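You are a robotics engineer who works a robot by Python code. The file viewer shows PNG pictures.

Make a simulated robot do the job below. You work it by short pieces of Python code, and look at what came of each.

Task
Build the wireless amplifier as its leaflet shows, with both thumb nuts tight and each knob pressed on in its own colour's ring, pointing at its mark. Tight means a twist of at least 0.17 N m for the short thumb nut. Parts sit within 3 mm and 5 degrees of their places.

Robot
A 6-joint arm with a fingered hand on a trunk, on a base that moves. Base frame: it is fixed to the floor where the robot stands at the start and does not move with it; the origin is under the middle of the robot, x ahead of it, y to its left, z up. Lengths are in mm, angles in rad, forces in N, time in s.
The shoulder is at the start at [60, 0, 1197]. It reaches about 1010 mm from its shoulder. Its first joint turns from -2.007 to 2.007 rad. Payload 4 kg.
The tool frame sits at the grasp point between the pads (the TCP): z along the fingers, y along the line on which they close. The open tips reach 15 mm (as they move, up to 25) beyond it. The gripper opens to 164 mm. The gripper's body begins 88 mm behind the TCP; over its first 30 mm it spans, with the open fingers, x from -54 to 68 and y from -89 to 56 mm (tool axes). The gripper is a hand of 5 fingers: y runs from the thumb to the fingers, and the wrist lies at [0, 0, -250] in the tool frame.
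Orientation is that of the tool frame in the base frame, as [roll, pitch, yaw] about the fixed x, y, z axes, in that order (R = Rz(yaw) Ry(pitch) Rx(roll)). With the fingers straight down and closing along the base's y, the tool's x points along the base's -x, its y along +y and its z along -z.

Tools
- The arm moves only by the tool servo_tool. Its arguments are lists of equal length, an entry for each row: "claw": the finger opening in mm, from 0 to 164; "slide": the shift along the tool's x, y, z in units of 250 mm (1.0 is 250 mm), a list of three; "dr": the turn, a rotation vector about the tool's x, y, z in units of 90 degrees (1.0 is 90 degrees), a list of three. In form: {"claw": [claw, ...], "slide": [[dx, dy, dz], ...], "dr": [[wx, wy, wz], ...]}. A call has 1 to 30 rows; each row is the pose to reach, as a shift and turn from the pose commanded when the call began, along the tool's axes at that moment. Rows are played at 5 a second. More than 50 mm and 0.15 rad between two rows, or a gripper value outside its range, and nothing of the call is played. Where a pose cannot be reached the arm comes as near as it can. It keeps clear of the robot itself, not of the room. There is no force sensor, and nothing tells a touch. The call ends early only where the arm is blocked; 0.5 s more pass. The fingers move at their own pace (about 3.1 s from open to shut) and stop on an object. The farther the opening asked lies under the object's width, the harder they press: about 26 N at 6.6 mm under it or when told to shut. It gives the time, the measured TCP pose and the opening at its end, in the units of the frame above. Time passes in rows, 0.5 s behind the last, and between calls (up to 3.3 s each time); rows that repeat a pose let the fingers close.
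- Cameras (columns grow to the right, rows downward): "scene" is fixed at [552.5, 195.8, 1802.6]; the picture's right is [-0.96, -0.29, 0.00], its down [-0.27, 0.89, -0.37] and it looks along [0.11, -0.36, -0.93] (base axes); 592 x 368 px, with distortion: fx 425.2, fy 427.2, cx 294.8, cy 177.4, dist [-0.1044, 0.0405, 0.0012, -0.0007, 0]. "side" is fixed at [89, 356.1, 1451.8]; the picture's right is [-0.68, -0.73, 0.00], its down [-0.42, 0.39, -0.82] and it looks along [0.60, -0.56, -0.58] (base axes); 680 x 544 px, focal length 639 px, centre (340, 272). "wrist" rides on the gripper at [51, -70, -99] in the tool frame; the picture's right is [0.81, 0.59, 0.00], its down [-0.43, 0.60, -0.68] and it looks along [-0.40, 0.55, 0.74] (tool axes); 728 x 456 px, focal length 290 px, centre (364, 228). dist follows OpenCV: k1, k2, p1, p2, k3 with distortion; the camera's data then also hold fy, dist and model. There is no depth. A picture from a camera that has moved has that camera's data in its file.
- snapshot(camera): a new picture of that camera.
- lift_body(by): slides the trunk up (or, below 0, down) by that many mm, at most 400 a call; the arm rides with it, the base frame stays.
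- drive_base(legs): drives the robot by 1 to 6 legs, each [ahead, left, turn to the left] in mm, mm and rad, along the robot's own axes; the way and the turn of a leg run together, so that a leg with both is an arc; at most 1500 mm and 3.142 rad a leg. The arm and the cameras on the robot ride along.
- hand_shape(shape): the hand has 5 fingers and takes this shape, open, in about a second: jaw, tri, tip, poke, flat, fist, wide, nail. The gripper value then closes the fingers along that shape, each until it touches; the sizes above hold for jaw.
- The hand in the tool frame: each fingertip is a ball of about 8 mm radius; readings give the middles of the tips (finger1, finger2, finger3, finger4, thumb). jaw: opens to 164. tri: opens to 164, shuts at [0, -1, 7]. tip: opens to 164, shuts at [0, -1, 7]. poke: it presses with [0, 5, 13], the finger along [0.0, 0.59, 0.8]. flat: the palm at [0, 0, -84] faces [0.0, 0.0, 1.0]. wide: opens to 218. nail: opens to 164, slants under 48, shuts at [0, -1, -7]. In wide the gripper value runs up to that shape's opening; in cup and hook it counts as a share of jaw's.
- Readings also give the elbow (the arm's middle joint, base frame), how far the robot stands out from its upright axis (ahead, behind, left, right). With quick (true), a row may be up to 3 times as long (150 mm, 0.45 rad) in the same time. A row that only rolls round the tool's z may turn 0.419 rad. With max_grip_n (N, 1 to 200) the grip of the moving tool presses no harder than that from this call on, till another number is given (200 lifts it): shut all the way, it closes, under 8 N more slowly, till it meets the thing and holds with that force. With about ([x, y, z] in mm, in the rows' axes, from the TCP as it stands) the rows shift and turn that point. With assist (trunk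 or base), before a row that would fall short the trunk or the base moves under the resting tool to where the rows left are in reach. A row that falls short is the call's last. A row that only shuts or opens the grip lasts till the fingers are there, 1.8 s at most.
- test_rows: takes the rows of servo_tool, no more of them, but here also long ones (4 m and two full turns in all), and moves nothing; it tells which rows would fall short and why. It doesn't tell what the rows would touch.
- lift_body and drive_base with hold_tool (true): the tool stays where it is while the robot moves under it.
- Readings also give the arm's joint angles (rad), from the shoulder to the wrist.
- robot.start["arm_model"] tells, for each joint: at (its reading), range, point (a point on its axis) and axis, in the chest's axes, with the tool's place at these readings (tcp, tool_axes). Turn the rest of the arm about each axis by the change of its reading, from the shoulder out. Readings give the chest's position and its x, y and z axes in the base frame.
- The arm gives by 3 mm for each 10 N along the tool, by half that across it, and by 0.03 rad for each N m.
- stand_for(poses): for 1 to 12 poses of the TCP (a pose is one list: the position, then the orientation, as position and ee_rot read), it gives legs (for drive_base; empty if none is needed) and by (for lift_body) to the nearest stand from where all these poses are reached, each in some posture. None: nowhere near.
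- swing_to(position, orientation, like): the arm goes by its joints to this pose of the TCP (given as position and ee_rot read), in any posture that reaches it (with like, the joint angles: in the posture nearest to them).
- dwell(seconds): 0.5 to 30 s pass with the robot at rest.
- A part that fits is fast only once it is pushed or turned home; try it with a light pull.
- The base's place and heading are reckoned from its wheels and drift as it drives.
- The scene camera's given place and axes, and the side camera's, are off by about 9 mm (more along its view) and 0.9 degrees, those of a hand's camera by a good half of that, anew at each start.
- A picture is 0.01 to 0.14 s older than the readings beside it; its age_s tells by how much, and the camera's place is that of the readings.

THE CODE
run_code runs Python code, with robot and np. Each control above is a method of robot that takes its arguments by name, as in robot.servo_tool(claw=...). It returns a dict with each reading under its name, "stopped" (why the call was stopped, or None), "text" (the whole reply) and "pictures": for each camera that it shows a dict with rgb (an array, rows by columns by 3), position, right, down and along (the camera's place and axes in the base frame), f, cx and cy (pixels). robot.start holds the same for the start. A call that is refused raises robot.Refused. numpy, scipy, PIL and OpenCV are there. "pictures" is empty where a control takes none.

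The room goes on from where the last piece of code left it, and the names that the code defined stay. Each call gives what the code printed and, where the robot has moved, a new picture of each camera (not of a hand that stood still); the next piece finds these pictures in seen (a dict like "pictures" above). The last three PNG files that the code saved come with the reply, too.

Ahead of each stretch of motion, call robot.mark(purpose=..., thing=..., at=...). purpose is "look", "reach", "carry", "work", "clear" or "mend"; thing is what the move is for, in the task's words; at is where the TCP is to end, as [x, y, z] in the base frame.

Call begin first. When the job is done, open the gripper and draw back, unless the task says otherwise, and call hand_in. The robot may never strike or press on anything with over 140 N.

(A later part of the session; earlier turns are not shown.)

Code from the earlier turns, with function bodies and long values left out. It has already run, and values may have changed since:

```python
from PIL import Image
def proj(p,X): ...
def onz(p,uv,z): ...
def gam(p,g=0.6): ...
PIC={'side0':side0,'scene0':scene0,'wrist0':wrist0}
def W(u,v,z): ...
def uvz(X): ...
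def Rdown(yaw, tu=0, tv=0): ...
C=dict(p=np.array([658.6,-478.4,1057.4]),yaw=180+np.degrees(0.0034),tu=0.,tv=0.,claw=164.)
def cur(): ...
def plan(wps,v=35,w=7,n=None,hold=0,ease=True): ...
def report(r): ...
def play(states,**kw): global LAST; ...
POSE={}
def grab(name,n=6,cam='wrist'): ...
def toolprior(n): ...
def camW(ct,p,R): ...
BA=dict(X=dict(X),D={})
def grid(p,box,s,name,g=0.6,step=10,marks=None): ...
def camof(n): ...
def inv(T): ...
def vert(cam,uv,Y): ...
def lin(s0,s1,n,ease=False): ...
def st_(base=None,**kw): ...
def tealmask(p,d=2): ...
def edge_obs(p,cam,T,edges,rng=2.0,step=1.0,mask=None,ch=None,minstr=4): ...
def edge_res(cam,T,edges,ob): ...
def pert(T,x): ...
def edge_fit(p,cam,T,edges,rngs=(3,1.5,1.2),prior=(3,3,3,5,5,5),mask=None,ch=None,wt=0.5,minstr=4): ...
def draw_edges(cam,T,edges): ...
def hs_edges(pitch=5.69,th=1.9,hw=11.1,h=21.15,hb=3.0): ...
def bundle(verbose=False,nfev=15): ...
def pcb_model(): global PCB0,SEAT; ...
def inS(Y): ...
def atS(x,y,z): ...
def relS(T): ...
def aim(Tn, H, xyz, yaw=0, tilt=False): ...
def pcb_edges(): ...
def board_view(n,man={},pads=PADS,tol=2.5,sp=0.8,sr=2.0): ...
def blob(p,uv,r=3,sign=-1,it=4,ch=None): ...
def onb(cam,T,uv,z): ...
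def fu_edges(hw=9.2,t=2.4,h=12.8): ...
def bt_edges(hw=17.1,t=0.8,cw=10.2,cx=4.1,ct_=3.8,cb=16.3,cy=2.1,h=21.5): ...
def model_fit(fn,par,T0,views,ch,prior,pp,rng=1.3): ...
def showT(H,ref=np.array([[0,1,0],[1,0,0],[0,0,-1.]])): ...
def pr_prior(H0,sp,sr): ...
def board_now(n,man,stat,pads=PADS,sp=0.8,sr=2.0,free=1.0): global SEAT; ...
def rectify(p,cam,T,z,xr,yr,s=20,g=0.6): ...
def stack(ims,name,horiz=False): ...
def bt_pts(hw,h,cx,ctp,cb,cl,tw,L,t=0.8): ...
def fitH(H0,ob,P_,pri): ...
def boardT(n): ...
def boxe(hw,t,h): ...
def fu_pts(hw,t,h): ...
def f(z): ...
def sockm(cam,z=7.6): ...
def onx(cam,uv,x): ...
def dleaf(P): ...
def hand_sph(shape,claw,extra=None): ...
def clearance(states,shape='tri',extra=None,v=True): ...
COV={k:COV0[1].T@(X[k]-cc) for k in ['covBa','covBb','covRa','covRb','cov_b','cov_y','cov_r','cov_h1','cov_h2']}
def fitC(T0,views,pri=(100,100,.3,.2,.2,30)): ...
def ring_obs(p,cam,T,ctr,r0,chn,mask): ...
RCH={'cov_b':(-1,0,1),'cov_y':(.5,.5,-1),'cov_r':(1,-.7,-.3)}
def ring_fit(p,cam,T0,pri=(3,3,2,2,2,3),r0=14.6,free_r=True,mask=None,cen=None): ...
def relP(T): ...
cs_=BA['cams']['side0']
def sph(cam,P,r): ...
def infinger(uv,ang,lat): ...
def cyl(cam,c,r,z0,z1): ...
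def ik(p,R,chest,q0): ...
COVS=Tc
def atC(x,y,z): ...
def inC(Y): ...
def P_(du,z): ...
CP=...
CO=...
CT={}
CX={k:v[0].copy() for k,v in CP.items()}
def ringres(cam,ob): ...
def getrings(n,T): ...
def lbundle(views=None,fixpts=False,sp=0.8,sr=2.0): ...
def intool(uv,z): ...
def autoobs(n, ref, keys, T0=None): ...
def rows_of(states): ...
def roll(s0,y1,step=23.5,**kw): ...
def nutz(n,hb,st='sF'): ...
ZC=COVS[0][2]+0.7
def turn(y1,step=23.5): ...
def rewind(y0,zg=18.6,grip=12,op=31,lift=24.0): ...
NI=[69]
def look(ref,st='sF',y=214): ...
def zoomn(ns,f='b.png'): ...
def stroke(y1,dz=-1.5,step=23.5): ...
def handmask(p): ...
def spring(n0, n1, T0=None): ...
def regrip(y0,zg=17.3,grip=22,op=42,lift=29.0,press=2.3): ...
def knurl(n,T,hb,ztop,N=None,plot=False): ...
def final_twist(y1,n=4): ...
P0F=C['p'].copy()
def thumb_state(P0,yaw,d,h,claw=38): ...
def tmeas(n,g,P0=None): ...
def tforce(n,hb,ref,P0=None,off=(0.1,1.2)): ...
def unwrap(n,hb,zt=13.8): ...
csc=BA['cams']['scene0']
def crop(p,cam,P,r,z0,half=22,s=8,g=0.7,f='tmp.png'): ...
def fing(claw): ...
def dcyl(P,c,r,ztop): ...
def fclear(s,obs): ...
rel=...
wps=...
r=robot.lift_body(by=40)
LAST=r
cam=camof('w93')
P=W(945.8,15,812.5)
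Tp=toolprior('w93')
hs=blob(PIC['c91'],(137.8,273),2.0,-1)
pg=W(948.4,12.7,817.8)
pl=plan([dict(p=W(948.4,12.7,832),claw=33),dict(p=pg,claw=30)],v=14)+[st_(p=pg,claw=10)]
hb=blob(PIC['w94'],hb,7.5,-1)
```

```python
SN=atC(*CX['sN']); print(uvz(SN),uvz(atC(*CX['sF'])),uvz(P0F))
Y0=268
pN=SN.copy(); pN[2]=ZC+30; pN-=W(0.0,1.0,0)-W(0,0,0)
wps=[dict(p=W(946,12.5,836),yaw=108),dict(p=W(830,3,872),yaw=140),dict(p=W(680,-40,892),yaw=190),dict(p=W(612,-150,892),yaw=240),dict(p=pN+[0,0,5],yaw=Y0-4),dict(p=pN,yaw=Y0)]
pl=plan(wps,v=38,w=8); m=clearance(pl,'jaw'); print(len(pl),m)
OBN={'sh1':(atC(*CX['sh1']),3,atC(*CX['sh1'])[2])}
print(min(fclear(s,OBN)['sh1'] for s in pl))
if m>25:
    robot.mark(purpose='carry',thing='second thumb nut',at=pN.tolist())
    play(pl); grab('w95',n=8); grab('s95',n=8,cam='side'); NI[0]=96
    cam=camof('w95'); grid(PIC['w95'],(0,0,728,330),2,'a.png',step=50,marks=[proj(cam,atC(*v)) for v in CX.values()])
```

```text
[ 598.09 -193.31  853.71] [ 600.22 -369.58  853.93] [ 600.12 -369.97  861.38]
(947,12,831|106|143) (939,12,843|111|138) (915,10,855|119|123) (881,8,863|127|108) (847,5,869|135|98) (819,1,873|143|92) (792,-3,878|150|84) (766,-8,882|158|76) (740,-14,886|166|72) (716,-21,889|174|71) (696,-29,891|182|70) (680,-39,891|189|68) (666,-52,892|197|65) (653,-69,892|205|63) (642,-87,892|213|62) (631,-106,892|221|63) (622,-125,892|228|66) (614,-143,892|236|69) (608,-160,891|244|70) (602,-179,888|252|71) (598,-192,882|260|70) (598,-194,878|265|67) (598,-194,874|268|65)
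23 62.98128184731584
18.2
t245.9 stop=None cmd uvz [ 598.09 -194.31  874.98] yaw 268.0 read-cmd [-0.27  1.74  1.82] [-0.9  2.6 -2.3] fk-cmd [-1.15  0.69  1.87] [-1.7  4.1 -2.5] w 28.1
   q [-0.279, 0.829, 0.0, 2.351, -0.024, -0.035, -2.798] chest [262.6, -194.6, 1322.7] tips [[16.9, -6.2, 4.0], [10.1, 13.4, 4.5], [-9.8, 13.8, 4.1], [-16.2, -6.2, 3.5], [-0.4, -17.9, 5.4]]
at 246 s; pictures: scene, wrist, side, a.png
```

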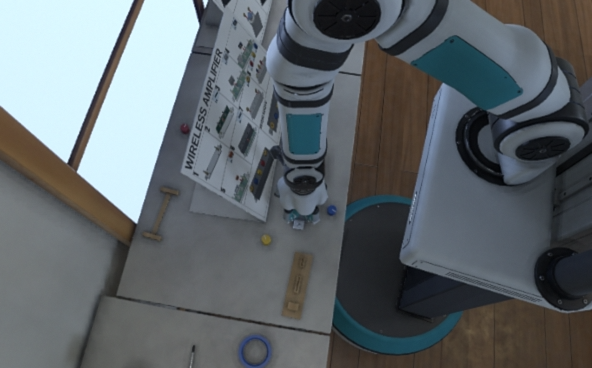

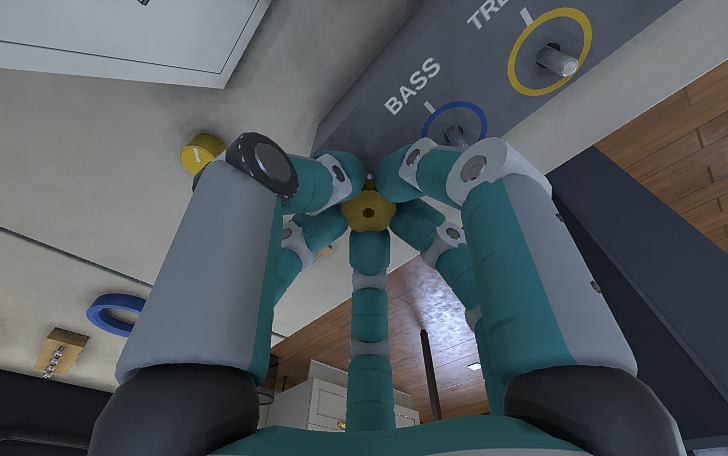

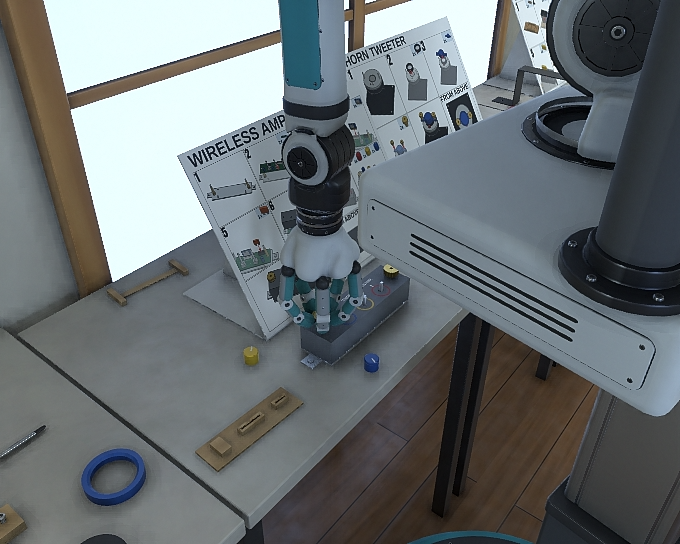

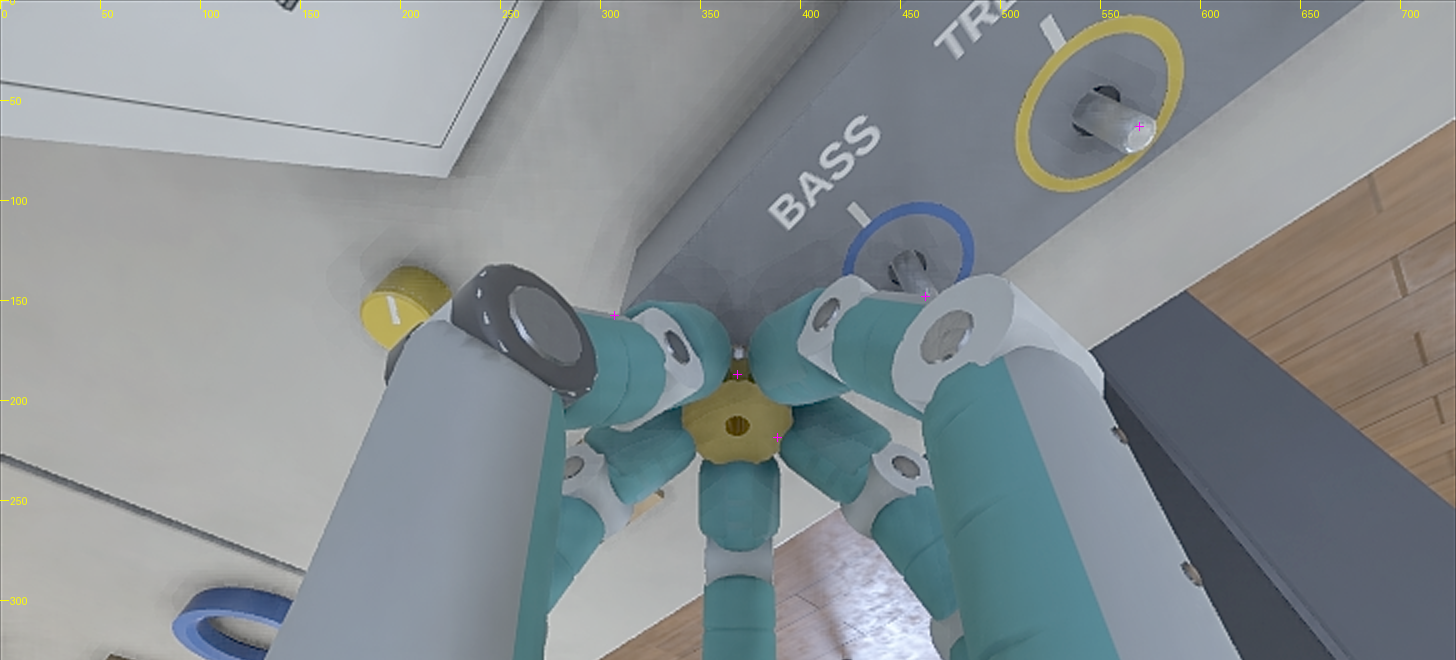

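```python
print(CX, COV, RCH)
print(CO.get('w66'),CO.get('w64'),CO.get('w62'))
ims=[]
for b in ((545,40,595,90),(200,65,250,115),(295,115,345,165),(345,160,395,210)):
    grid(PIC['w95'],b,7,'b.png',g=0.7); ims.append(Image.open('b.png').copy())
stack(ims,'b.png',True)
```

```text
{'sF': array([ -0.62, -87.72,   9.63]), 'sN': array([-0.35, 88.56,  9.45]), 'sh1': array([-12.4 ,  43.88,  15.95]), 'sh2': array([-12.44,   0.01,  15.93]), 'sh3': array([-12.53, -43.93,  15.84]), 'Ra': array([ -29.34, -101.28,   -0.  ]), 'Rb': array([  29.41, -101.09,   -0.  ]), 'Ba': array([-29.08, 101.27,  -0.01]), 'Bb': array([ 29.36, 101.31,  -0.  ]), 'Rb0': array([  29.35, -101.27,  -40.92]), 'Ra0': array([ -29.1, -101.4,  -41.2]), 'lfA': array([ 106.41, -125.04,   -2.04]), 'lfB': array([109.63, -42.63,   5.63])} {'covBa': array([-29.12, 101.4 ,  -0.26]), 'covBb': array([ 28.92, 101.28,   0.01]), 'covRa': array([ -29.38, -101.21,   -0.05]), 'covRb': array([  28.89, -101.72,   -0.01]), 'cov_b': array([-11.9 ,  44.05,   0.  ]), 'cov_y': array([-11.9,   0. ,   0. ]), 'cov_r': array([-11.9 , -44.05,   0.  ]), 'cov_h1': array([ -0.  , -88.26,  -0.02]), 'cov_h2': array([-0.  , 88.26,  0.12])} {'cov_b': (-1, 0, 1), 'cov_y': (0.5, 0.5, -1), 'cov_r': (1, -0.7, -0.3)}
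{'Rb0': (314.5, 134.2), 'Ra0': (420, 129.2), 'sh3': (394.5, 276.6), 'sh2': (392.9, 319.2), 'sh1': (391.9, 350.2), 'Ba': (407.7, 360.2), 'Bb': (344.0, 361.2), 'lfA': (110.2, 128.8)} {'sN': (304.1484069824219, 358.5796203613281), 'sh1': (328.60504150390625, 345.0939636230469), 'sh2': (344.1557922363281, 315.2510070800781), 'Rb': (313.052490234375, 150.30694580078125), 'Rb0': (323.0530090332031, 114.53758239746094), 'Ba': (333.9742431640625, 357.3727722167969), 'Bb': (272.4767150878906, 349.2022399902344), 'lfA': (103.1446762084961, 23.46760368347168), 'lfB': (131.2015838623047, 213.92201232910156)} {'sN': (306.8, 347.6), 'sh1': (330.8, 333.1), 'sh2': (346.0, 302.8), 'Rb': (317.6, 142.3), 'Rb0': (326.2, 109.2), 'Ba': (335.6, 347.4), 'Bb': (273.3, 338.8), 'lfA': (124.11, 21.43), 'lfB': (144.28, 202.9)}
at 246 s; pictures: b.png
```

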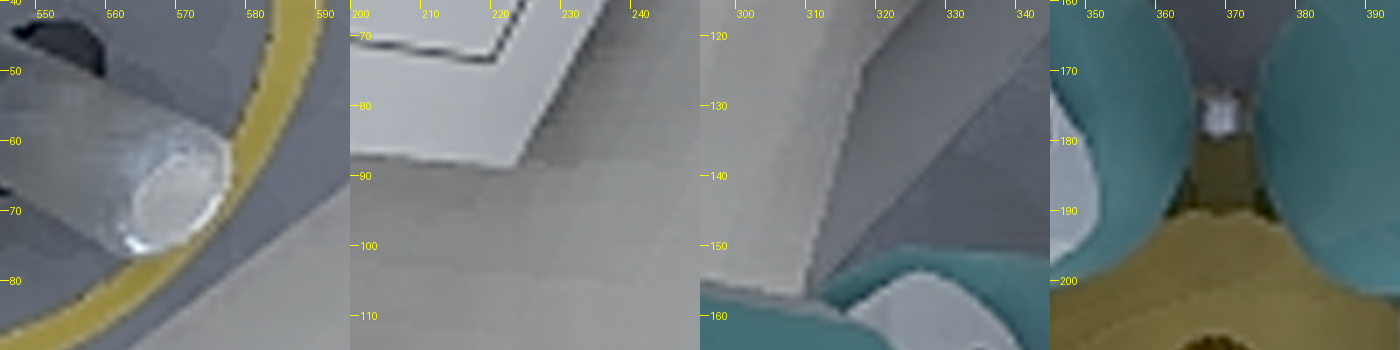

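```python
CX['Bb0']=np.array([29.35,101.3,-41.0]); CP['Bb0']=(CX['Bb0'].copy(),(0.3,0.3,0.4))
CO['w95']={'sh2':(570.2,68.3),'Bb0':(318.3,124.5),'Bb':(309.6,158.0)}
lbundle(['w95'],True); lbundle(['w95'],True)
cam=camW(BA['ct'],*CT['w95'])
t=np.linspace(0,2*np.pi,60); mk=[proj(cam,atC(*v)) for v in CX.values()]+[proj(cam,[atC(-11.9+13.74*np.cos(a),y+13.74*np.sin(a),0) for a in t]) for y in (0,44.05)]+cyl(cam,SN,2.5,COVS[0][2],COVS[0][2]+9.45)
grid(PIC['w95'],(290,0,610,240),4,'a.png',step=20,marks=mk)
hb=blob(PIC['w95'],(368.5,213),7.5,-1); print(hb)
for z in (2.0,2.5,3):
    c=intool(hb,z); print(c,inC(CT['w95'][0]+CT['w95'][1]@c)-CX['sN'])
```

```text
out [('w95', 'Bb', [-0.7, 1.3])]
w95 true-cmd [0.73 0.63 1.26] [1.6 3.1 1.9] tcp in cover [ 0.36 88.17 31.98] +- [0.17 0.12 0.24] {'cov_b': 26, 'cov_y': 42}
out [('w95', 'Bb', [-0.7, 1.3])]
w95 true-cmd [0.72 0.63 1.27] [1.7 3.1 1.9] tcp in cover [ 0.36 88.17 31.98] +- [0.17 0.12 0.24] {'cov_b': 26, 'cov_y': 42}
(368.63, 213.02)
[-0.07 -0.87  2.  ] [ 1.58 -0.47 20.54]
[-0.31 -0.53  2.5 ] [ 1.28 -0.18 20.04]
[-0.54 -0.19  3.  ] [ 0.99  0.12 19.54]
at 246 s; pictures: a.png
```

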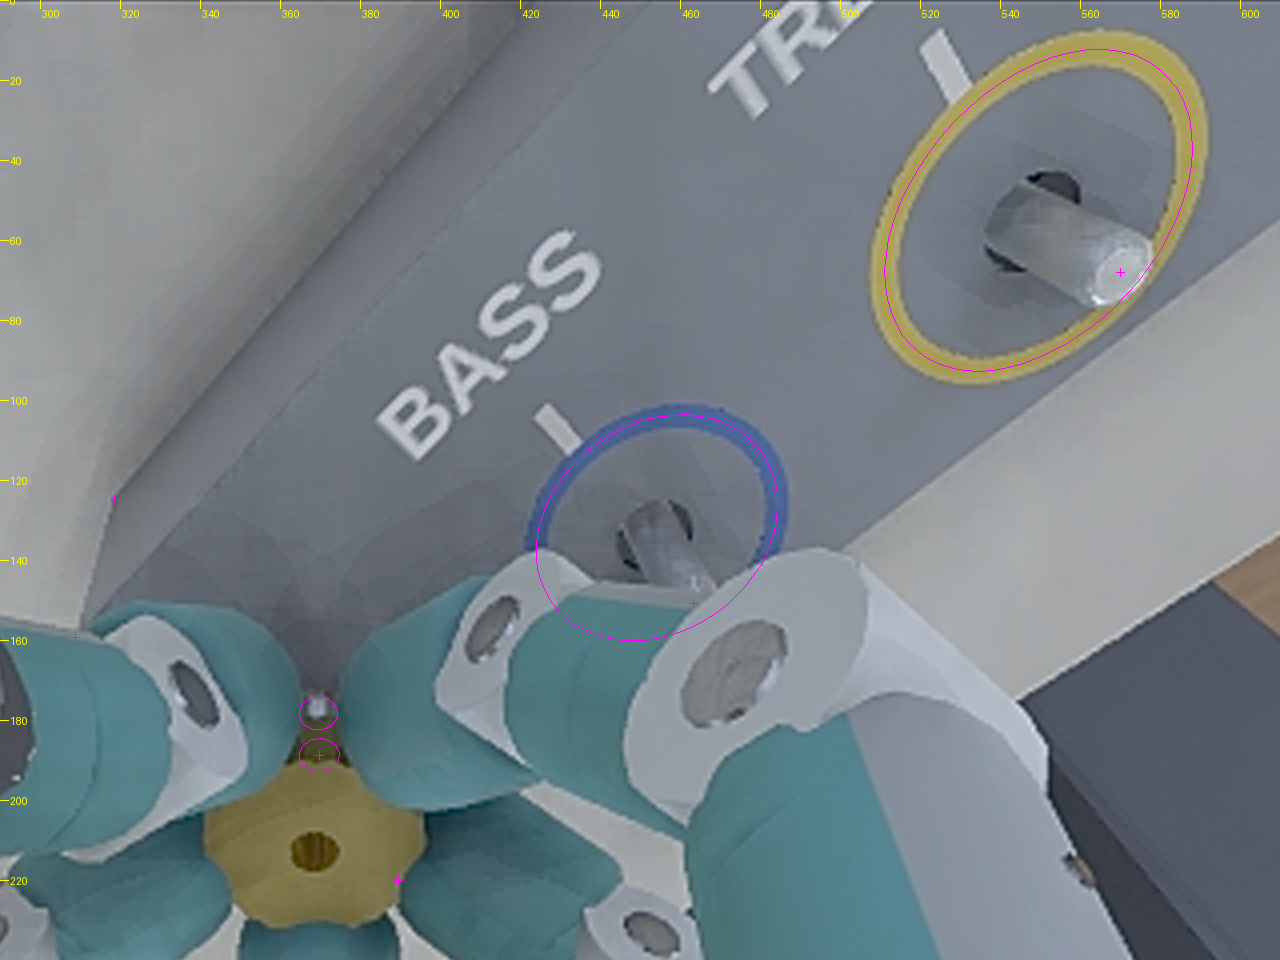

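```python
ZC0=ZC; ZC=ZC0-1.9
P0N=C['p']+COVS[1]@np.array([-1.0,0.25,0])
z=lambda h:np.r_[P0N[:2],ZC+h]
rows=[st_(p=z(h)) for h in (30,27,24,21.5)]
robot.mark(purpose='carry',thing='second thumb nut',at=rows[-1][:3].tolist())
play(rows); n=look('w95','sN'); zoomn(['w95',n])
```

```text
t247.6 stop=None cmd uvz [ 597.09 -194.08  864.58] yaw 268.0 read-cmd [-2.24  0.51 -1.58] [-6.9  2.8 -3.3] fk-cmd [-1.1   0.34  1.14] [-6.6  2.8 -2.4] w 27.5
   q [-0.284, 0.866, 0.0, 2.335, 0.077, -0.056, -2.894] chest [262.7, -194.8, 1322.7] tips [[15.8, -5.7, 5.6], [10.1, 13.4, 4.5], [-9.8, 13.8, 4.1], [-16.5, -6.5, 5.1], [-0.4, -17.9, 5.4]]
w96 (368.78, 212.81)
w96 ['sh2', 'Bb0']
out [('w96', 'sh2', [0.4, -0.9])]
w96 true-cmd [0.5  0.18 0.07] [-4.   3.3 -1. ] tcp in cover [-0.87 87.98 20.39] +- [0.16 0.09 0.23] {'cov_b': 21, 'cov_y': 41}
w96 nut top z 17.37 side miss [-0.21 -0.21]
at 248 s; pictures: scene, wrist, side, b.png
```

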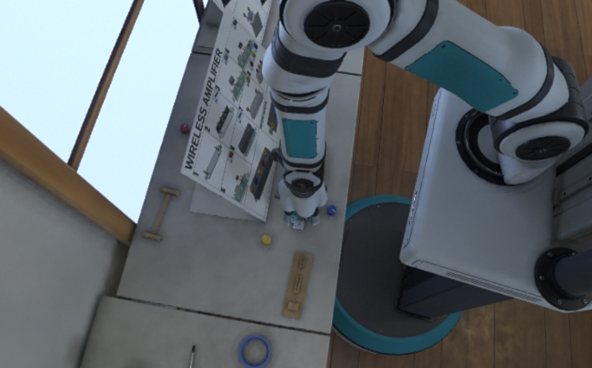

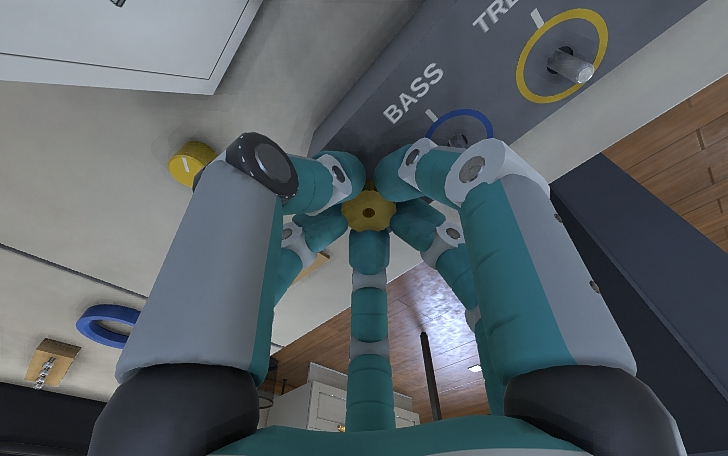

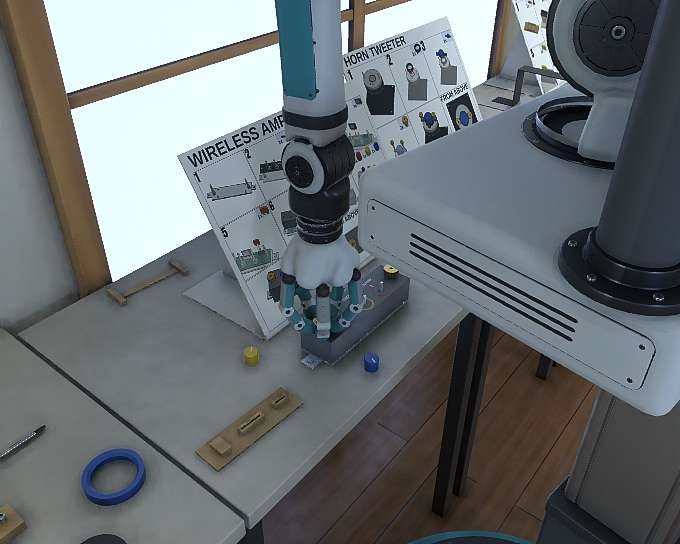

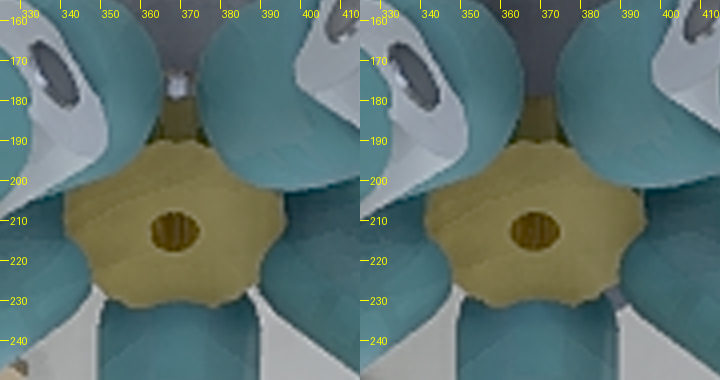

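```python
ZC=ZC0-0.8
P0N=C['p']+COVS[1]@np.array([0.4,0.45,0]); z=lambda h:np.r_[P0N[:2],ZC+h]
s1=st_(p=z(18.0),yaw=C['yaw']-4)
rows=[s1]+roll(s1,-60)
robot.mark(purpose='work',thing='second thumb nut',at=rows[-1][:3].tolist())
play(rows); print(LAST["joints allow a turn about the tool's z of"])
grab('w97'); NI[0]=98; CO['w97']={}
cam=camof('w97'); grid(PIC['w97'],(0,0,728,400),2,'a.png',step=50,marks=[proj(cam,atC(*v)) for v in CX.values()]); zoomn(['w96','w97'])
```

```text
t251.2 stop=None cmd uvz [ 597.48 -193.62  862.18] yaw -60.0 read-cmd [ 0.16 -0.95  1.12] [-2.7 -3.4  1.2] fk-cmd [-0.91 -0.    2.07] [-3.5 -2.8  0.4] w 27.8
   q [-0.283, 0.871, 0.0, 2.334, 0.049, -0.066, 2.855] chest [262.4, -195.0, 1322.7] tips [[17.1, -6.6, 4.0], [9.6, 13.9, 4.8], [-9.8, 13.8, 4.1], [-17.5, -5.5, 4.6], [-0.4, -17.9, 5.4]]
[0.175, -6.109]
at 251 s; pictures: scene, wrist, side, a.png, b.png
```

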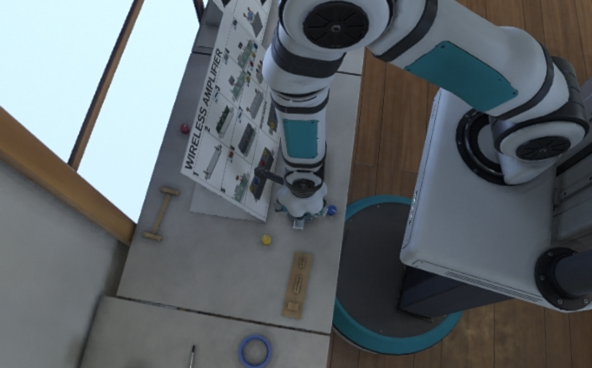

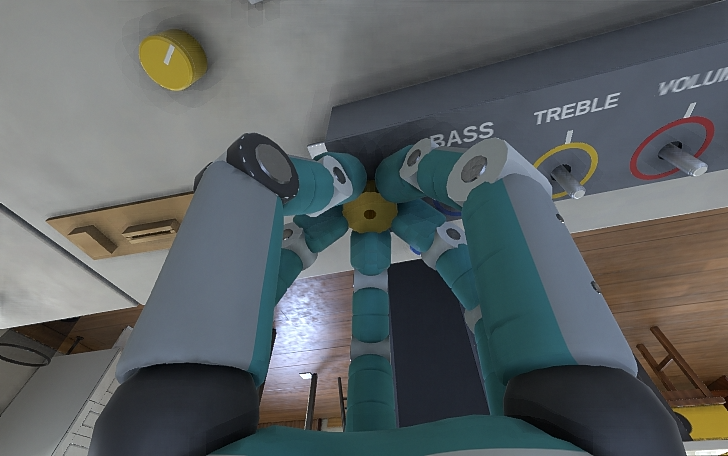

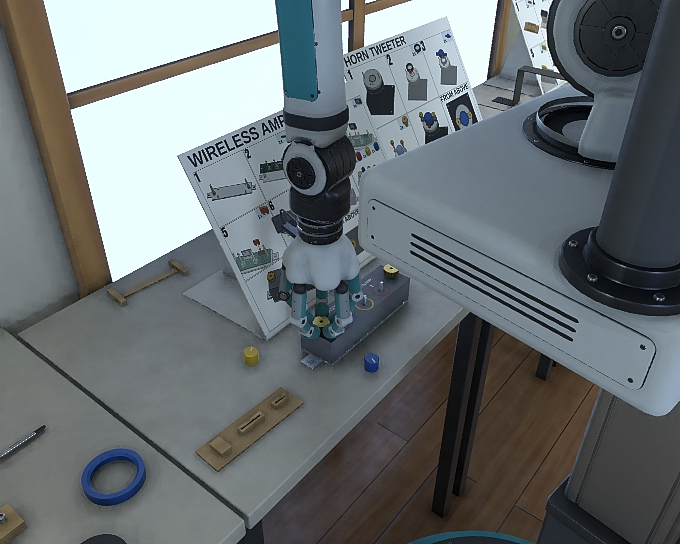

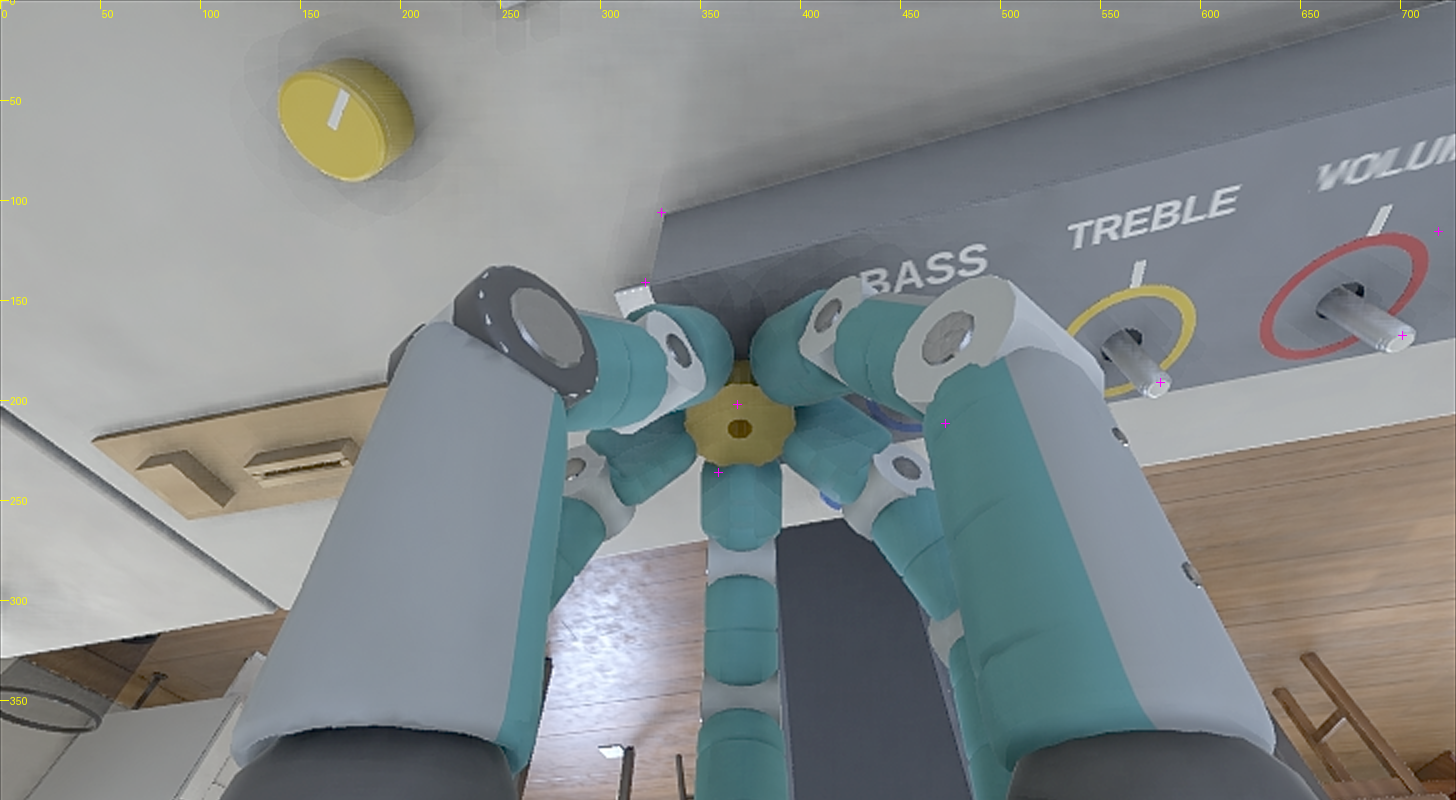

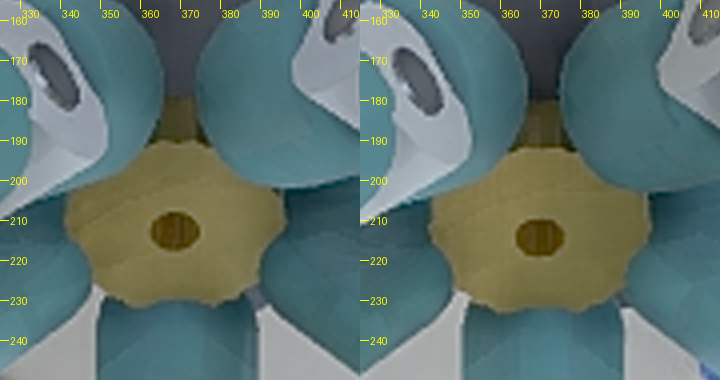

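```python
ims=[]
for b in ((555,170,605,220),(675,145,725,195),(305,85,355,135),(300,120,350,170)):
    grid(PIC['w97'],b,7,'b.png',g=0.7); ims.append(Image.open('b.png').copy())
stack(ims,'b.png',True)
CO['w97']={'sh2':(579.2,194.0),'sh3':(700.0,171.5),'Bb0':(332.5,106.8)}
lbundle(['w97'],True); lbundle(['w97'],True)
hb=blob(PIC['w97'],(369.8,214),7.5,-1); nutz('w97',hb,'sN')
```

```text
out [('w97', 'Bb0', [-0.3, 1.2])]
w97 true-cmd [0.77 0.38 1.12] [-1.3 -2.1  3.6] tcp in cover [-0.19 88.62 19.04] +- [0.23 0.15 0.23] {'cov_y': 29, 'cov_r': 42}
out [('w97', 'Bb0', [-0.3, 1.2])]
w97 true-cmd [0.77 0.38 1.12] [-1.3 -2.1  3.6] tcp in cover [-0.19 88.62 19.03] +- [0.23 0.15 0.23] {'cov_y': 29, 'cov_r': 42}
w97 nut top z 17.01 side miss [0.   0.01]
at 251 s; pictures: b.png
```

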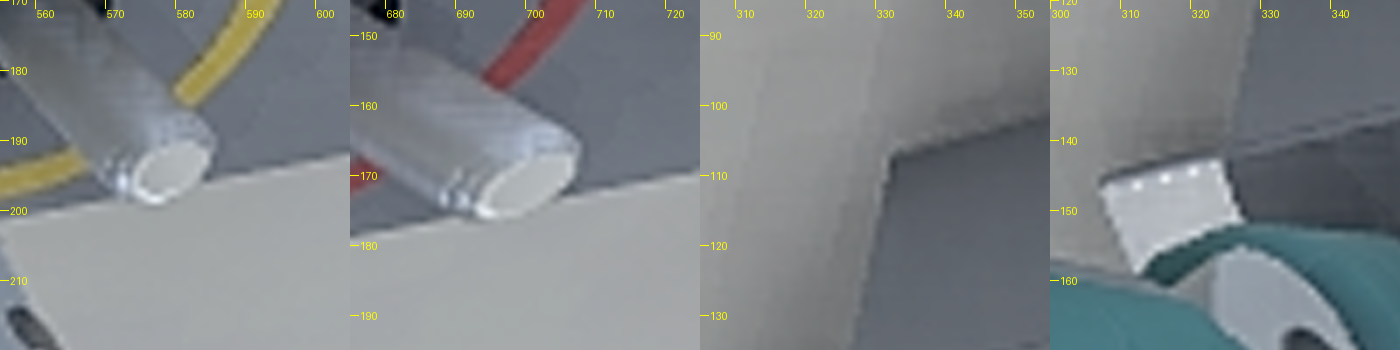

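```python
def rewindB(y0,zg=18.3,grip=12,op=31,lift=23.5):
    s=cur(); z=lambda h:np.r_[s[:2],ZC+h]
    rows=[st_(claw=op),st_(p=z(lift-1.5),claw=op,yaw=s[3]+3),st_(p=z(lift),claw=op,yaw=s[3]+11)]
    rows+=roll(rows[-1],y0-7)
    rows+=[st_(p=z(zg+1.5),yaw=y0,claw=op),st_(p=z(zg),yaw=y0,claw=op-4),st_(p=z(zg),yaw=y0,claw=0)]
    robot.mark(purpose='reach',thing='second thumb nut',at=rows[-1][:3].tolist())
    return play(rows,max_grip_n=grip)
def strokeB(y1,dz=-1.5,step=23.5):
    robot.mark(purpose='work',thing='second thumb nut',at=(C['p']+[0,0,dz]).tolist())
    s1=st_(d=[0,0,dz],yaw=C['yaw']-7); return play([s1]+roll(s1,y1,step))
rewindB(269); n1=look('w96','sN')
if LAST['width']>19 and not LAST['stopped']:
    strokeB(-62); n2=look('w97','sN'); zoomn([n1,n2])
```

```text
t255.9 stop=None cmd uvz [ 597.48 -193.62  862.48] yaw 269.0 read-cmd [-0.92  2.13  1.72] [2.1 6.6 4.3] fk-cmd [-0.64  0.93  1.9 ] [1.  6.8 3.1] w 30.4
   q [-0.279, 0.871, 0.0, 2.328, -0.082, -0.052, -2.763] chest [262.2, -194.6, 1322.7] tips [[18.2, -4.4, 4.0], [9.8, 13.7, 4.2], [-9.8, 13.8, 4.1], [-15.8, -4.7, 4.5], [-0.4, -18.1, 3.6]]
w98 (370.91, 213.38)
w98 ['sh2', 'Bb0']
out [('w98', 'sh2', [0.7, -1.2])]
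w98 true-cmd [0.48 0.73 0.77] [3.4 7.8 5.6] tcp in cover [-0.48 88.98 18.99] +- [0.16 0.09 0.23] {'cov_b': 18, 'cov_y': 42}
w98 nut top z 16.94 side miss [-0.17 -0.18]
t259.8 stop=None cmd uvz [ 597.48 -193.62  860.98] yaw -62.0 read-cmd [-0.73  2.11  1.22] [-1.6  0.9  6.1] fk-cmd [-0.57  1.13  2.46] [-0.9 -0.3  6.1] w 30.2
   q [-0.284, 0.874, 0.0, 2.33, -0.002, -0.063, 2.936] chest [262.3, -195.0, 1322.7] tips [[18.1, -4.4, 4.1], [9.5, 16.3, 3.5], [-10.3, 14.2, 3.3], [-15.9, -4.7, 3.2], [-0.4, -18.1, 3.6]]
w99 (372.45, 214.44)
w99 ['sh2', 'sh3', 'Bb0']
out [('w99', 'Bb0', [-0.4, 1.5])]
w99 true-cmd [0.47 1.48 1.26] [1.2 0.7 9.4] tcp in cover [-0.48 89.73 17.98] +- [0.24 0.15 0.26] {'cov_y': 31, 'cov_r': 34}
w99 nut top z 16.71 side miss [-0.01 -0.03]
at 260 s; pictures: scene, wrist, side, b.png
```

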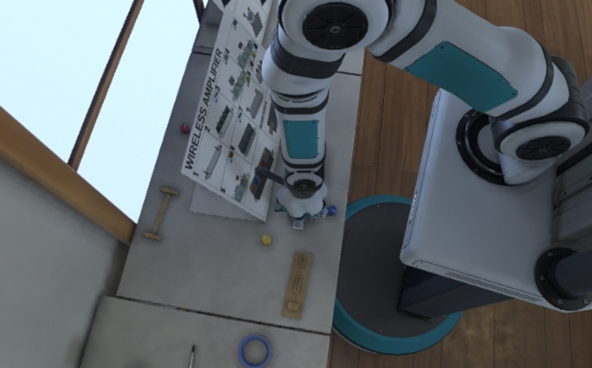

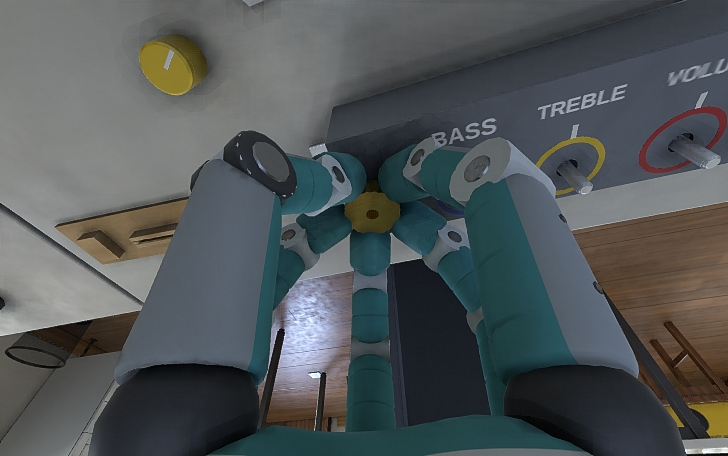

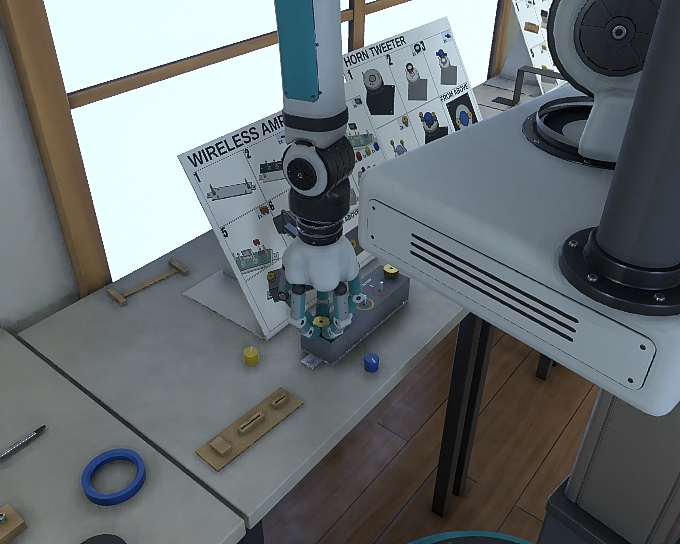

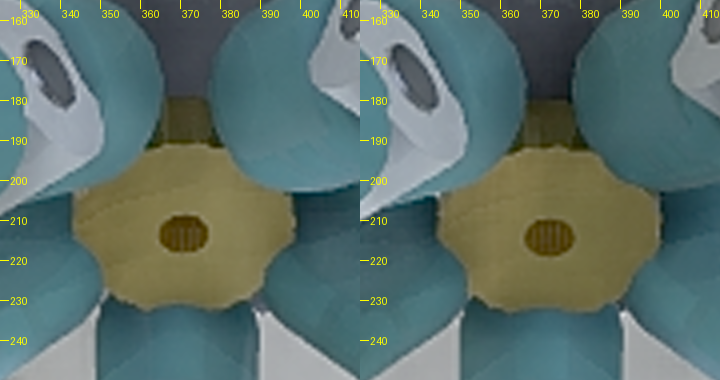

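```python
for n in ['w%d'%i for i in range(62,81)]:
    if n in CT and n in PIC:
        hb=blob(PIC[n],(369.8,214),8,-1); hb=blob(PIC[n],hb,7.5,-1)
        if np.isfinite(hb[0]):
            print(POSE[n]['r']['t'],'yaw',POSE[n]['cmd'][3],'hcmd %.1f'%(POSE[n]['cmd'][2]-ZC0),'true h %.2f'%inC(CT[n][0])[2],end=' '); nutz(n,hb,'sF')
```

```text
153.7 yaw 242.7 hcmd 29.3 true h 29.69 w62 nut top z 25.64 side miss [0.92 0.32]
154.9 yaw 242.7 hcmd 20.8 true h 20.53 w63 nut top z 17.30 side miss [-0.3 -0.1]
155.5 yaw 242.7 hcmd 17.8 true h 19.81 w64 nut top z 17.18 side miss [-0.27 -0.1 ]
159.2 yaw -90.0 hcmd 17.8 true h 19.12 w65 nut top z 16.49 side miss [-0.06 -0.07]
168.7 yaw 222.0 hcmd 16.6 true h 17.04 w66 nut top z 16.16 side miss [-0.05  0.  ]
174.4 yaw 222.0 hcmd 18.6 true h 18.30 w67 nut top z 16.23 side miss [-0.08  0.  ]
178.7 yaw -95.0 hcmd 18.6 true h 18.04 w68 nut top z 15.78 side miss [-0.02 -0.02]
184.7 yaw 222.0 hcmd 18.6 true h 19.26 w69 nut top z 15.40 side miss [-0.06  0.  ]
189.1 yaw -95.0 hcmd 17.1 true h 17.73 w70 nut top z 15.06 side miss [0.09 0.08]
194.1 yaw 222.0 hcmd 18.0 true h 18.32 w71 nut top z 14.81 side miss [-0.06  0.  ]
197.7 yaw -95.0 hcmd 16.5 true h 16.63 w72 nut top z 14.50 side miss [0.08 0.07]
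202.6 yaw 222.0 hcmd 18.0 true h 17.57 w73 nut top z 14.08 side miss [-0.13  0.  ]
206.3 yaw -95.0 hcmd 16.5 true h 16.49 w74 nut top z 13.98 side miss [0.1 0.1]
207.0 yaw -95.0 hcmd 16.5 true h 16.89 w75 nut top z 13.94 side miss [-0.01 -0.01]
207.9 yaw -95.0 hcmd 23.5 true h 23.96 w76 nut top z 13.64 side miss [-0.25 -0.23]
211.8 yaw -5.0 hcmd 15.3 true h 16.23 w77 nut top z 13.21 side miss [-0.19  0.21]
213.3 yaw -42.0 hcmd 16.3 true h 16.91 w78 nut top z 14.19 side miss [ 0.   -0.04]
216.6 yaw -72.0 hcmd 30.3 true h 31.00 w80 nut top z 27.26 side miss [3.52 6.19]
at 260 s; pictures: none, as the robot has not moved
```

```python
grab('s99',n=16,cam='side')
ims=[]
for n in ('s91','s99'):
    mk=[proj(cs_,atC(*CX['sN'][:2],h)) for h in (0,9.45,17.2,13.7)]+[proj(cs_,atC(*CX[k])) for k in ('sh1','sh2','Ba','Bb')]
    grid(PIC[n],(300,305,350,350),14,'b.png',g=0.7,marks=mk); ims.append(Image.open('b.png').copy())
stack(ims,'b.png',True)
hs=blob(PIC['s99'],proj(cs_,atC(*CX['sN'][:2],16.7)),2.5,-1); hs=blob(PIC['s99'],hs,2.5,-1); print(hs,[proj(cs_,atC(*CX['sN'][:2],h)) for h in (9.45,13.7,15.7,17.2)])
h2=blob(PIC['s91'],proj(cs_,atC(*CX['sN'])),2,1); print(h2)
```

```text
(321.38, 321.67) [array([321.2 , 325.01]), array([321.16, 322.73]), array([321.15, 321.66]), array([321.13, 320.85])]
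(321.46, 324.89)
at 260 s; pictures: b.png
```

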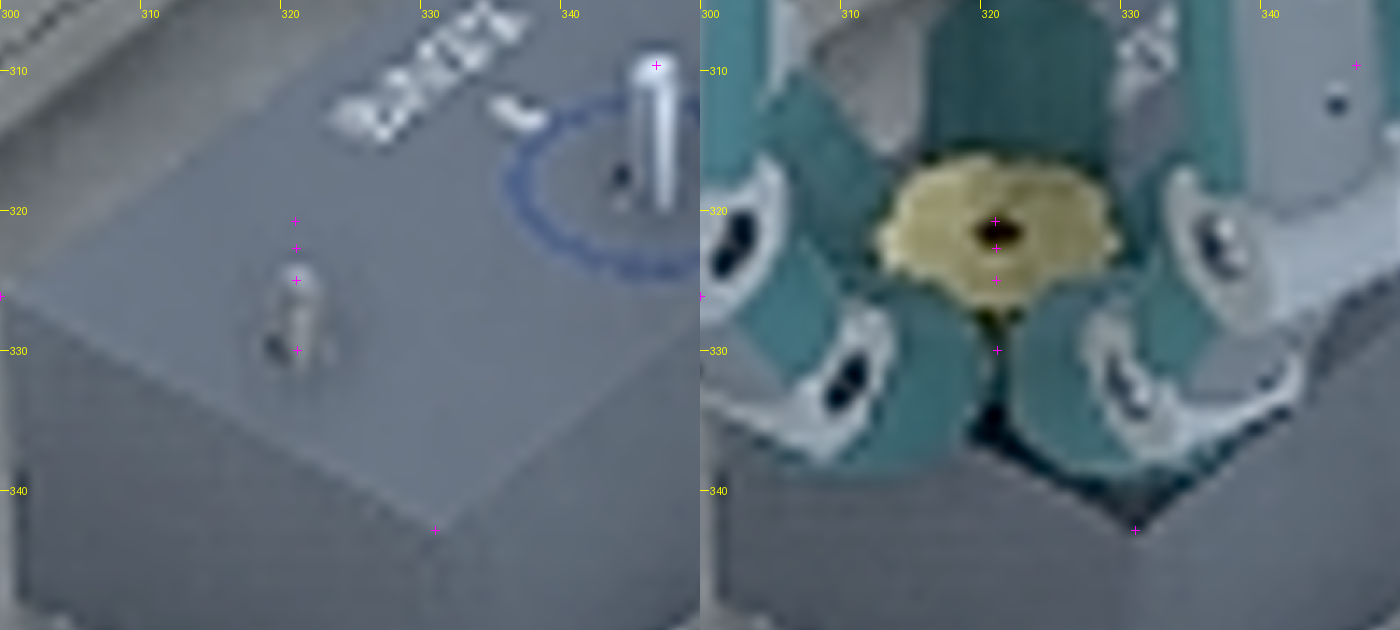

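```python
def sidez(name,st='sN',h0=15.0):
    p=grab(name,n=12,cam='side'); hs=blob(p,proj(cs_,atC(*CX[st][:2],h0)),2.5,-1); hs=blob(p,hs,2.5,-1)
    a,b=[proj(cs_,atC(*CX[st][:2],h))[1] for h in (10,20)]; h=10+10*(hs[1]-a)/(b-a); print(name,hs,'top %.2f'%h); return h
sidez('sA','sF',13.7)
def rewindB(y0,zg=18.3,grip=12,op=32,lift=23.0,dxy=(0,0)):
    s=cur(); xy=s[:2]+(COVS[1]@np.r_[dxy,0])[:2]; z=lambda h:np.r_[xy,ZC+h]
    rows=[st_(claw=op),st_(p=z(lift-1.5),claw=op,yaw=s[3]+3),st_(p=z(lift),claw=op,yaw=s[3]+11)]
    rows+=roll(rows[-1],y0-7)
    rows+=[st_(p=z(zg+1.5),yaw=y0,claw=op),st_(p=z(zg),yaw=y0,claw=op-4),st_(p=z(zg),yaw=y0,claw=0)]
    robot.mark(purpose='reach',thing='second thumb nut',at=rows[-1][:3].tolist())
    return play(rows,max_grip_n=grip)
rewindB(269,zg=17.8,op=34,dxy=(0.1,-0.6))
if 19<LAST['width']<33 and not LAST['stopped']:
    strokeB(-62,dz=-1.2); h=sidez('s100')
    if h<15.4:
        rewindB(269,zg=17.5,op=34,lift=22.5)
        if 19<LAST['width']<33 and not LAST['stopped']:
            strokeB(-62,dz=-1.2); h=sidez('s101'); n=look('w97','sN'); zoomn(['w99',n])
```

```text
sA (391.42, 268.31) top 13.53
t264.8 stop=None cmd uvz [ 597.59 -194.22  861.98] yaw 269.0 read-cmd [-2.1   1.57 -0.98] [-0.9  5.6 -2.8] fk-cmd [-1.23  1.54  0.03] [-2.7  4.8 -2.9] w 30.4
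   q [-0.283, 0.878, 0.0, 2.327, -0.002, -0.059, -2.833] chest [262.6, -194.6, 1322.6] tips [[16.6, -5.8, 5.5], [9.8, 13.8, 4.2], [-10.2, 12.8, 3.5], [-16.5, -4.9, 4.0], [-0.4, -18.1, 3.6]]
t268.7 stop=None cmd uvz [ 597.59 -194.22  860.78] yaw -62.0 read-cmd [-1.37  0.36 -0.38] [-2.6  4.9 -5.9] fk-cmd [-1.28  1.56  0.74] [-0.9  3.2 -3. ] w 30.0
   q [-0.283, 0.88, 0.0, 2.327, -0.016, -0.063, 2.958] chest [262.6, -194.9, 1322.7] tips [[16.6, -5.8, 5.5], [9.3, 14.7, 5.2], [-10.2, 13.9, 3.6], [-16.5, -4.9, 4.0], [0.1, -19.3, 3.4]]
s100 (321.45, 321.99) top 15.07
t274.1 stop=None cmd uvz [ 597.59 -194.22  861.68] yaw 269.0 read-cmd [-0.38  1.63 -0.98] [-1.   2.6  1.2] fk-cmd [-0.77  1.47  0.43] [-0.3  3.5 -1. ] w 27.5
   q [-0.281, 0.878, 0.0, 2.327, -0.033, -0.061, -2.806] chest [262.6, -194.6, 1322.7] tips [[16.6, -5.8, 5.5], [10.8, 15.2, 5.0], [-10.0, 13.8, 5.7], [-15.7, -5.1, 4.2], [0.3, -17.9, 5.0]]
t277.9 stop=None cmd uvz [ 597.59 -194.22  860.48] yaw -62.0 read-cmd [-0.41  2.14  0.12] [-4.6 -4.2 -6.9] fk-cmd [-0.53  1.39  0.71] [-4.5 -3.  -5.7] w 27.4
   q [-0.286, 0.881, 0.0, 2.328, 0.058, -0.07, 2.89] chest [262.7, -194.8, 1322.7] tips [[17.2, -4.5, 4.9], [9.3, 15.3, 4.8], [-11.0, 14.3, 3.7], [-16.6, -5.0, 3.7], [0.0, -16.3, 4.5]]
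s101 (321.37, 322.04) top 14.97
w100 (371.21, 217.31)
w100 ['sh2', 'sh3', 'Bb0']
out [('w100', 'Bb0', [-0.2, 1.6])]
w100 true-cmd [ 1.09  1.52 -0.13] [-2.5 -2.2 -3.9] tcp in cover [ 0.24 89.16 16.08] +- [0.23 0.14 0.22] {'cov_y': 34, 'cov_r': 32}
w100 nut top z 15.77 side miss [0.05 0.17]
at 278 s; pictures: scene, wrist, side, b.png
```

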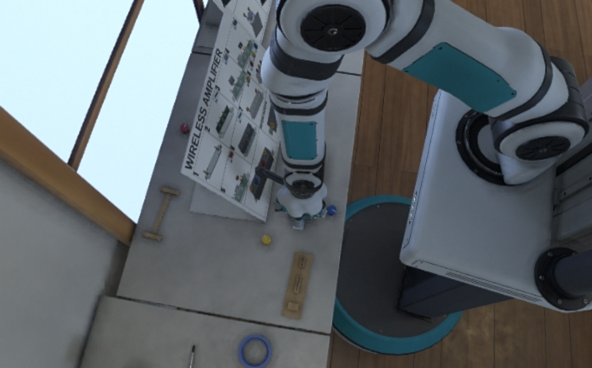

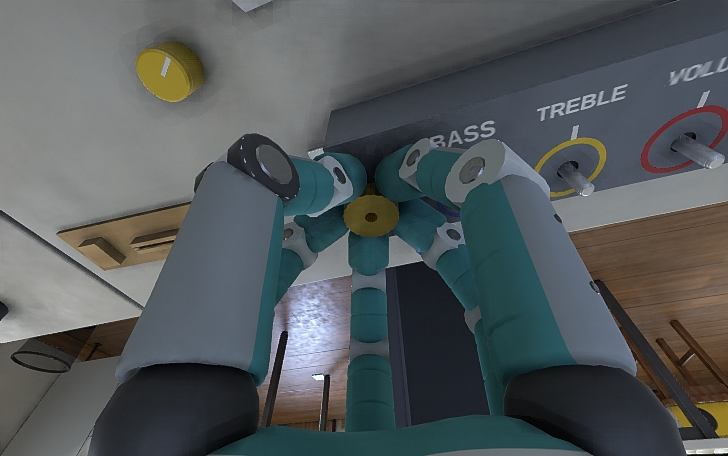

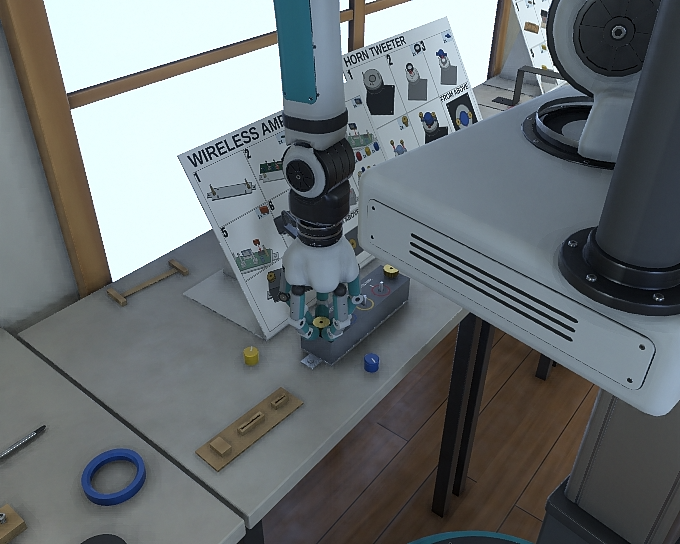

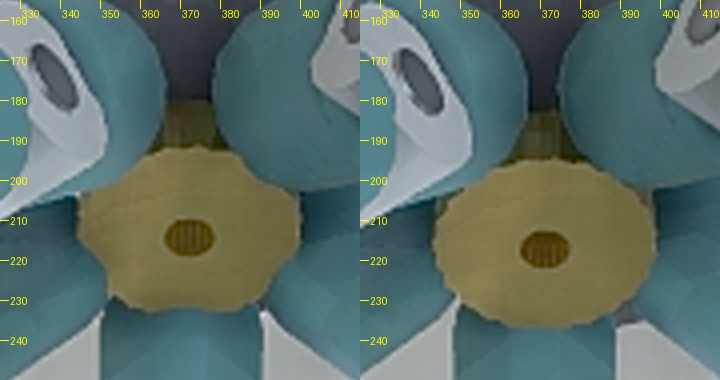

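```python
def lag(r=None):
    T=np.array((r or LAST)['fingertips']); a=np.degrees(np.arctan2(T[:,1],T[:,0])); l=(np.array([-18,54,126,198,270])-a+180)%360-180
    print('lag',l.round(0),'R',np.hypot(T[:,0],T[:,1]).round(1)); return l
lag()
rewindB(269,zg=17.6,op=34,lift=22.0,dxy=(-0.2,-0.2))
if 19<LAST['width']<33 and not LAST['stopped']:
    strokeB(90,dz=-1.0); l=lag()
    if l[:4].mean()<8:
        robot.mark(purpose='work',thing='second thumb nut',at=C['p'].tolist()); play(roll(cur(),-62)); l=lag()
        h=sidez('s102'); n=look('w97','sN'); zoomn(['w100',n])
```

```text
lag [-3. -5. -2.  1.  0.] R [17.8 17.9 18.  17.3 16.3]
t283.6 stop=None cmd uvz [ 597.39 -194.42  861.78] yaw 269.0 read-cmd [-0.27  1.95  0.02] [0.1 5.6 4.2] fk-cmd [-0.64  1.42  0.93] [0.2 4.7 3.1] w 29.7
   q [-0.279, 0.876, 0.0, 2.328, -0.049, -0.059, -2.796] chest [262.7, -194.4, 1322.7] tips [[18.3, -5.9, 4.1], [10.0, 14.8, 3.8], [-9.1, 14.5, 3.8], [-16.6, -5.0, 3.7], [0.1, -18.5, 4.7]]
t286.0 stop=None cmd uvz [ 597.39 -194.42  860.78] yaw 90.0 read-cmd [0.02 1.1  0.52] [-8.   2.6 -5.8] fk-cmd [-0.62  0.4   1.25] [-7.   3.9 -7.7] w 28.8
   q [-0.284, 0.878, 0.0, 2.327, 0.079, -0.059, 0.216] chest [263.1, -195.0, 1322.7] tips [[16.8, -5.2, 3.1], [10.0, 14.8, 3.8], [-9.9, 13.7, 3.0], [-16.9, -6.2, 3.7], [0.3, -18.1, 3.2]]
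lag [-1. -2.  0. -2. -1.] R [17.6 17.9 16.9 18.  18.1]
t288.0 stop=None cmd uvz [ 597.39 -194.42  860.78] yaw -62.0 read-cmd [-1.33  1.59 -0.38] [-3.9  3.1  2.1] fk-cmd [-0.41  1.65  1.31] [-4.2  2.4  3.3] w 28.7
   q [-0.283, 0.878, 0.0, 2.327, 0.03, -0.061, 2.906] chest [262.7, -194.2, 1322.7] tips [[18.0, -6.7, 3.9], [10.0, 13.2, 5.5], [-9.9, 13.7, 3.0], [-15.5, -6.2, 3.8], [0.5, -18.4, 5.6]]
lag [ 2.  1.  0. -4. -2.] R [19.2 16.6 16.9 16.7 18.4]
s102 (321.34, 322.54) top 14.04
w101 (370.82, 214.23)
w101 ['sh2', 'sh3', 'Bb0']
out [('w101', 'Bb0', [-0.3, 1.3])]
w101 true-cmd [0.59 1.57 0.15] [-2.1  3.5  5.2] tcp in cover [-0.46 89.02 16.67] +- [0.22 0.15 0.24] {'cov_y': 30, 'cov_r': 34}
w101 nut top z 15.00 side miss [0.   0.01]
at 288 s; pictures: scene, wrist, side, b.png
```

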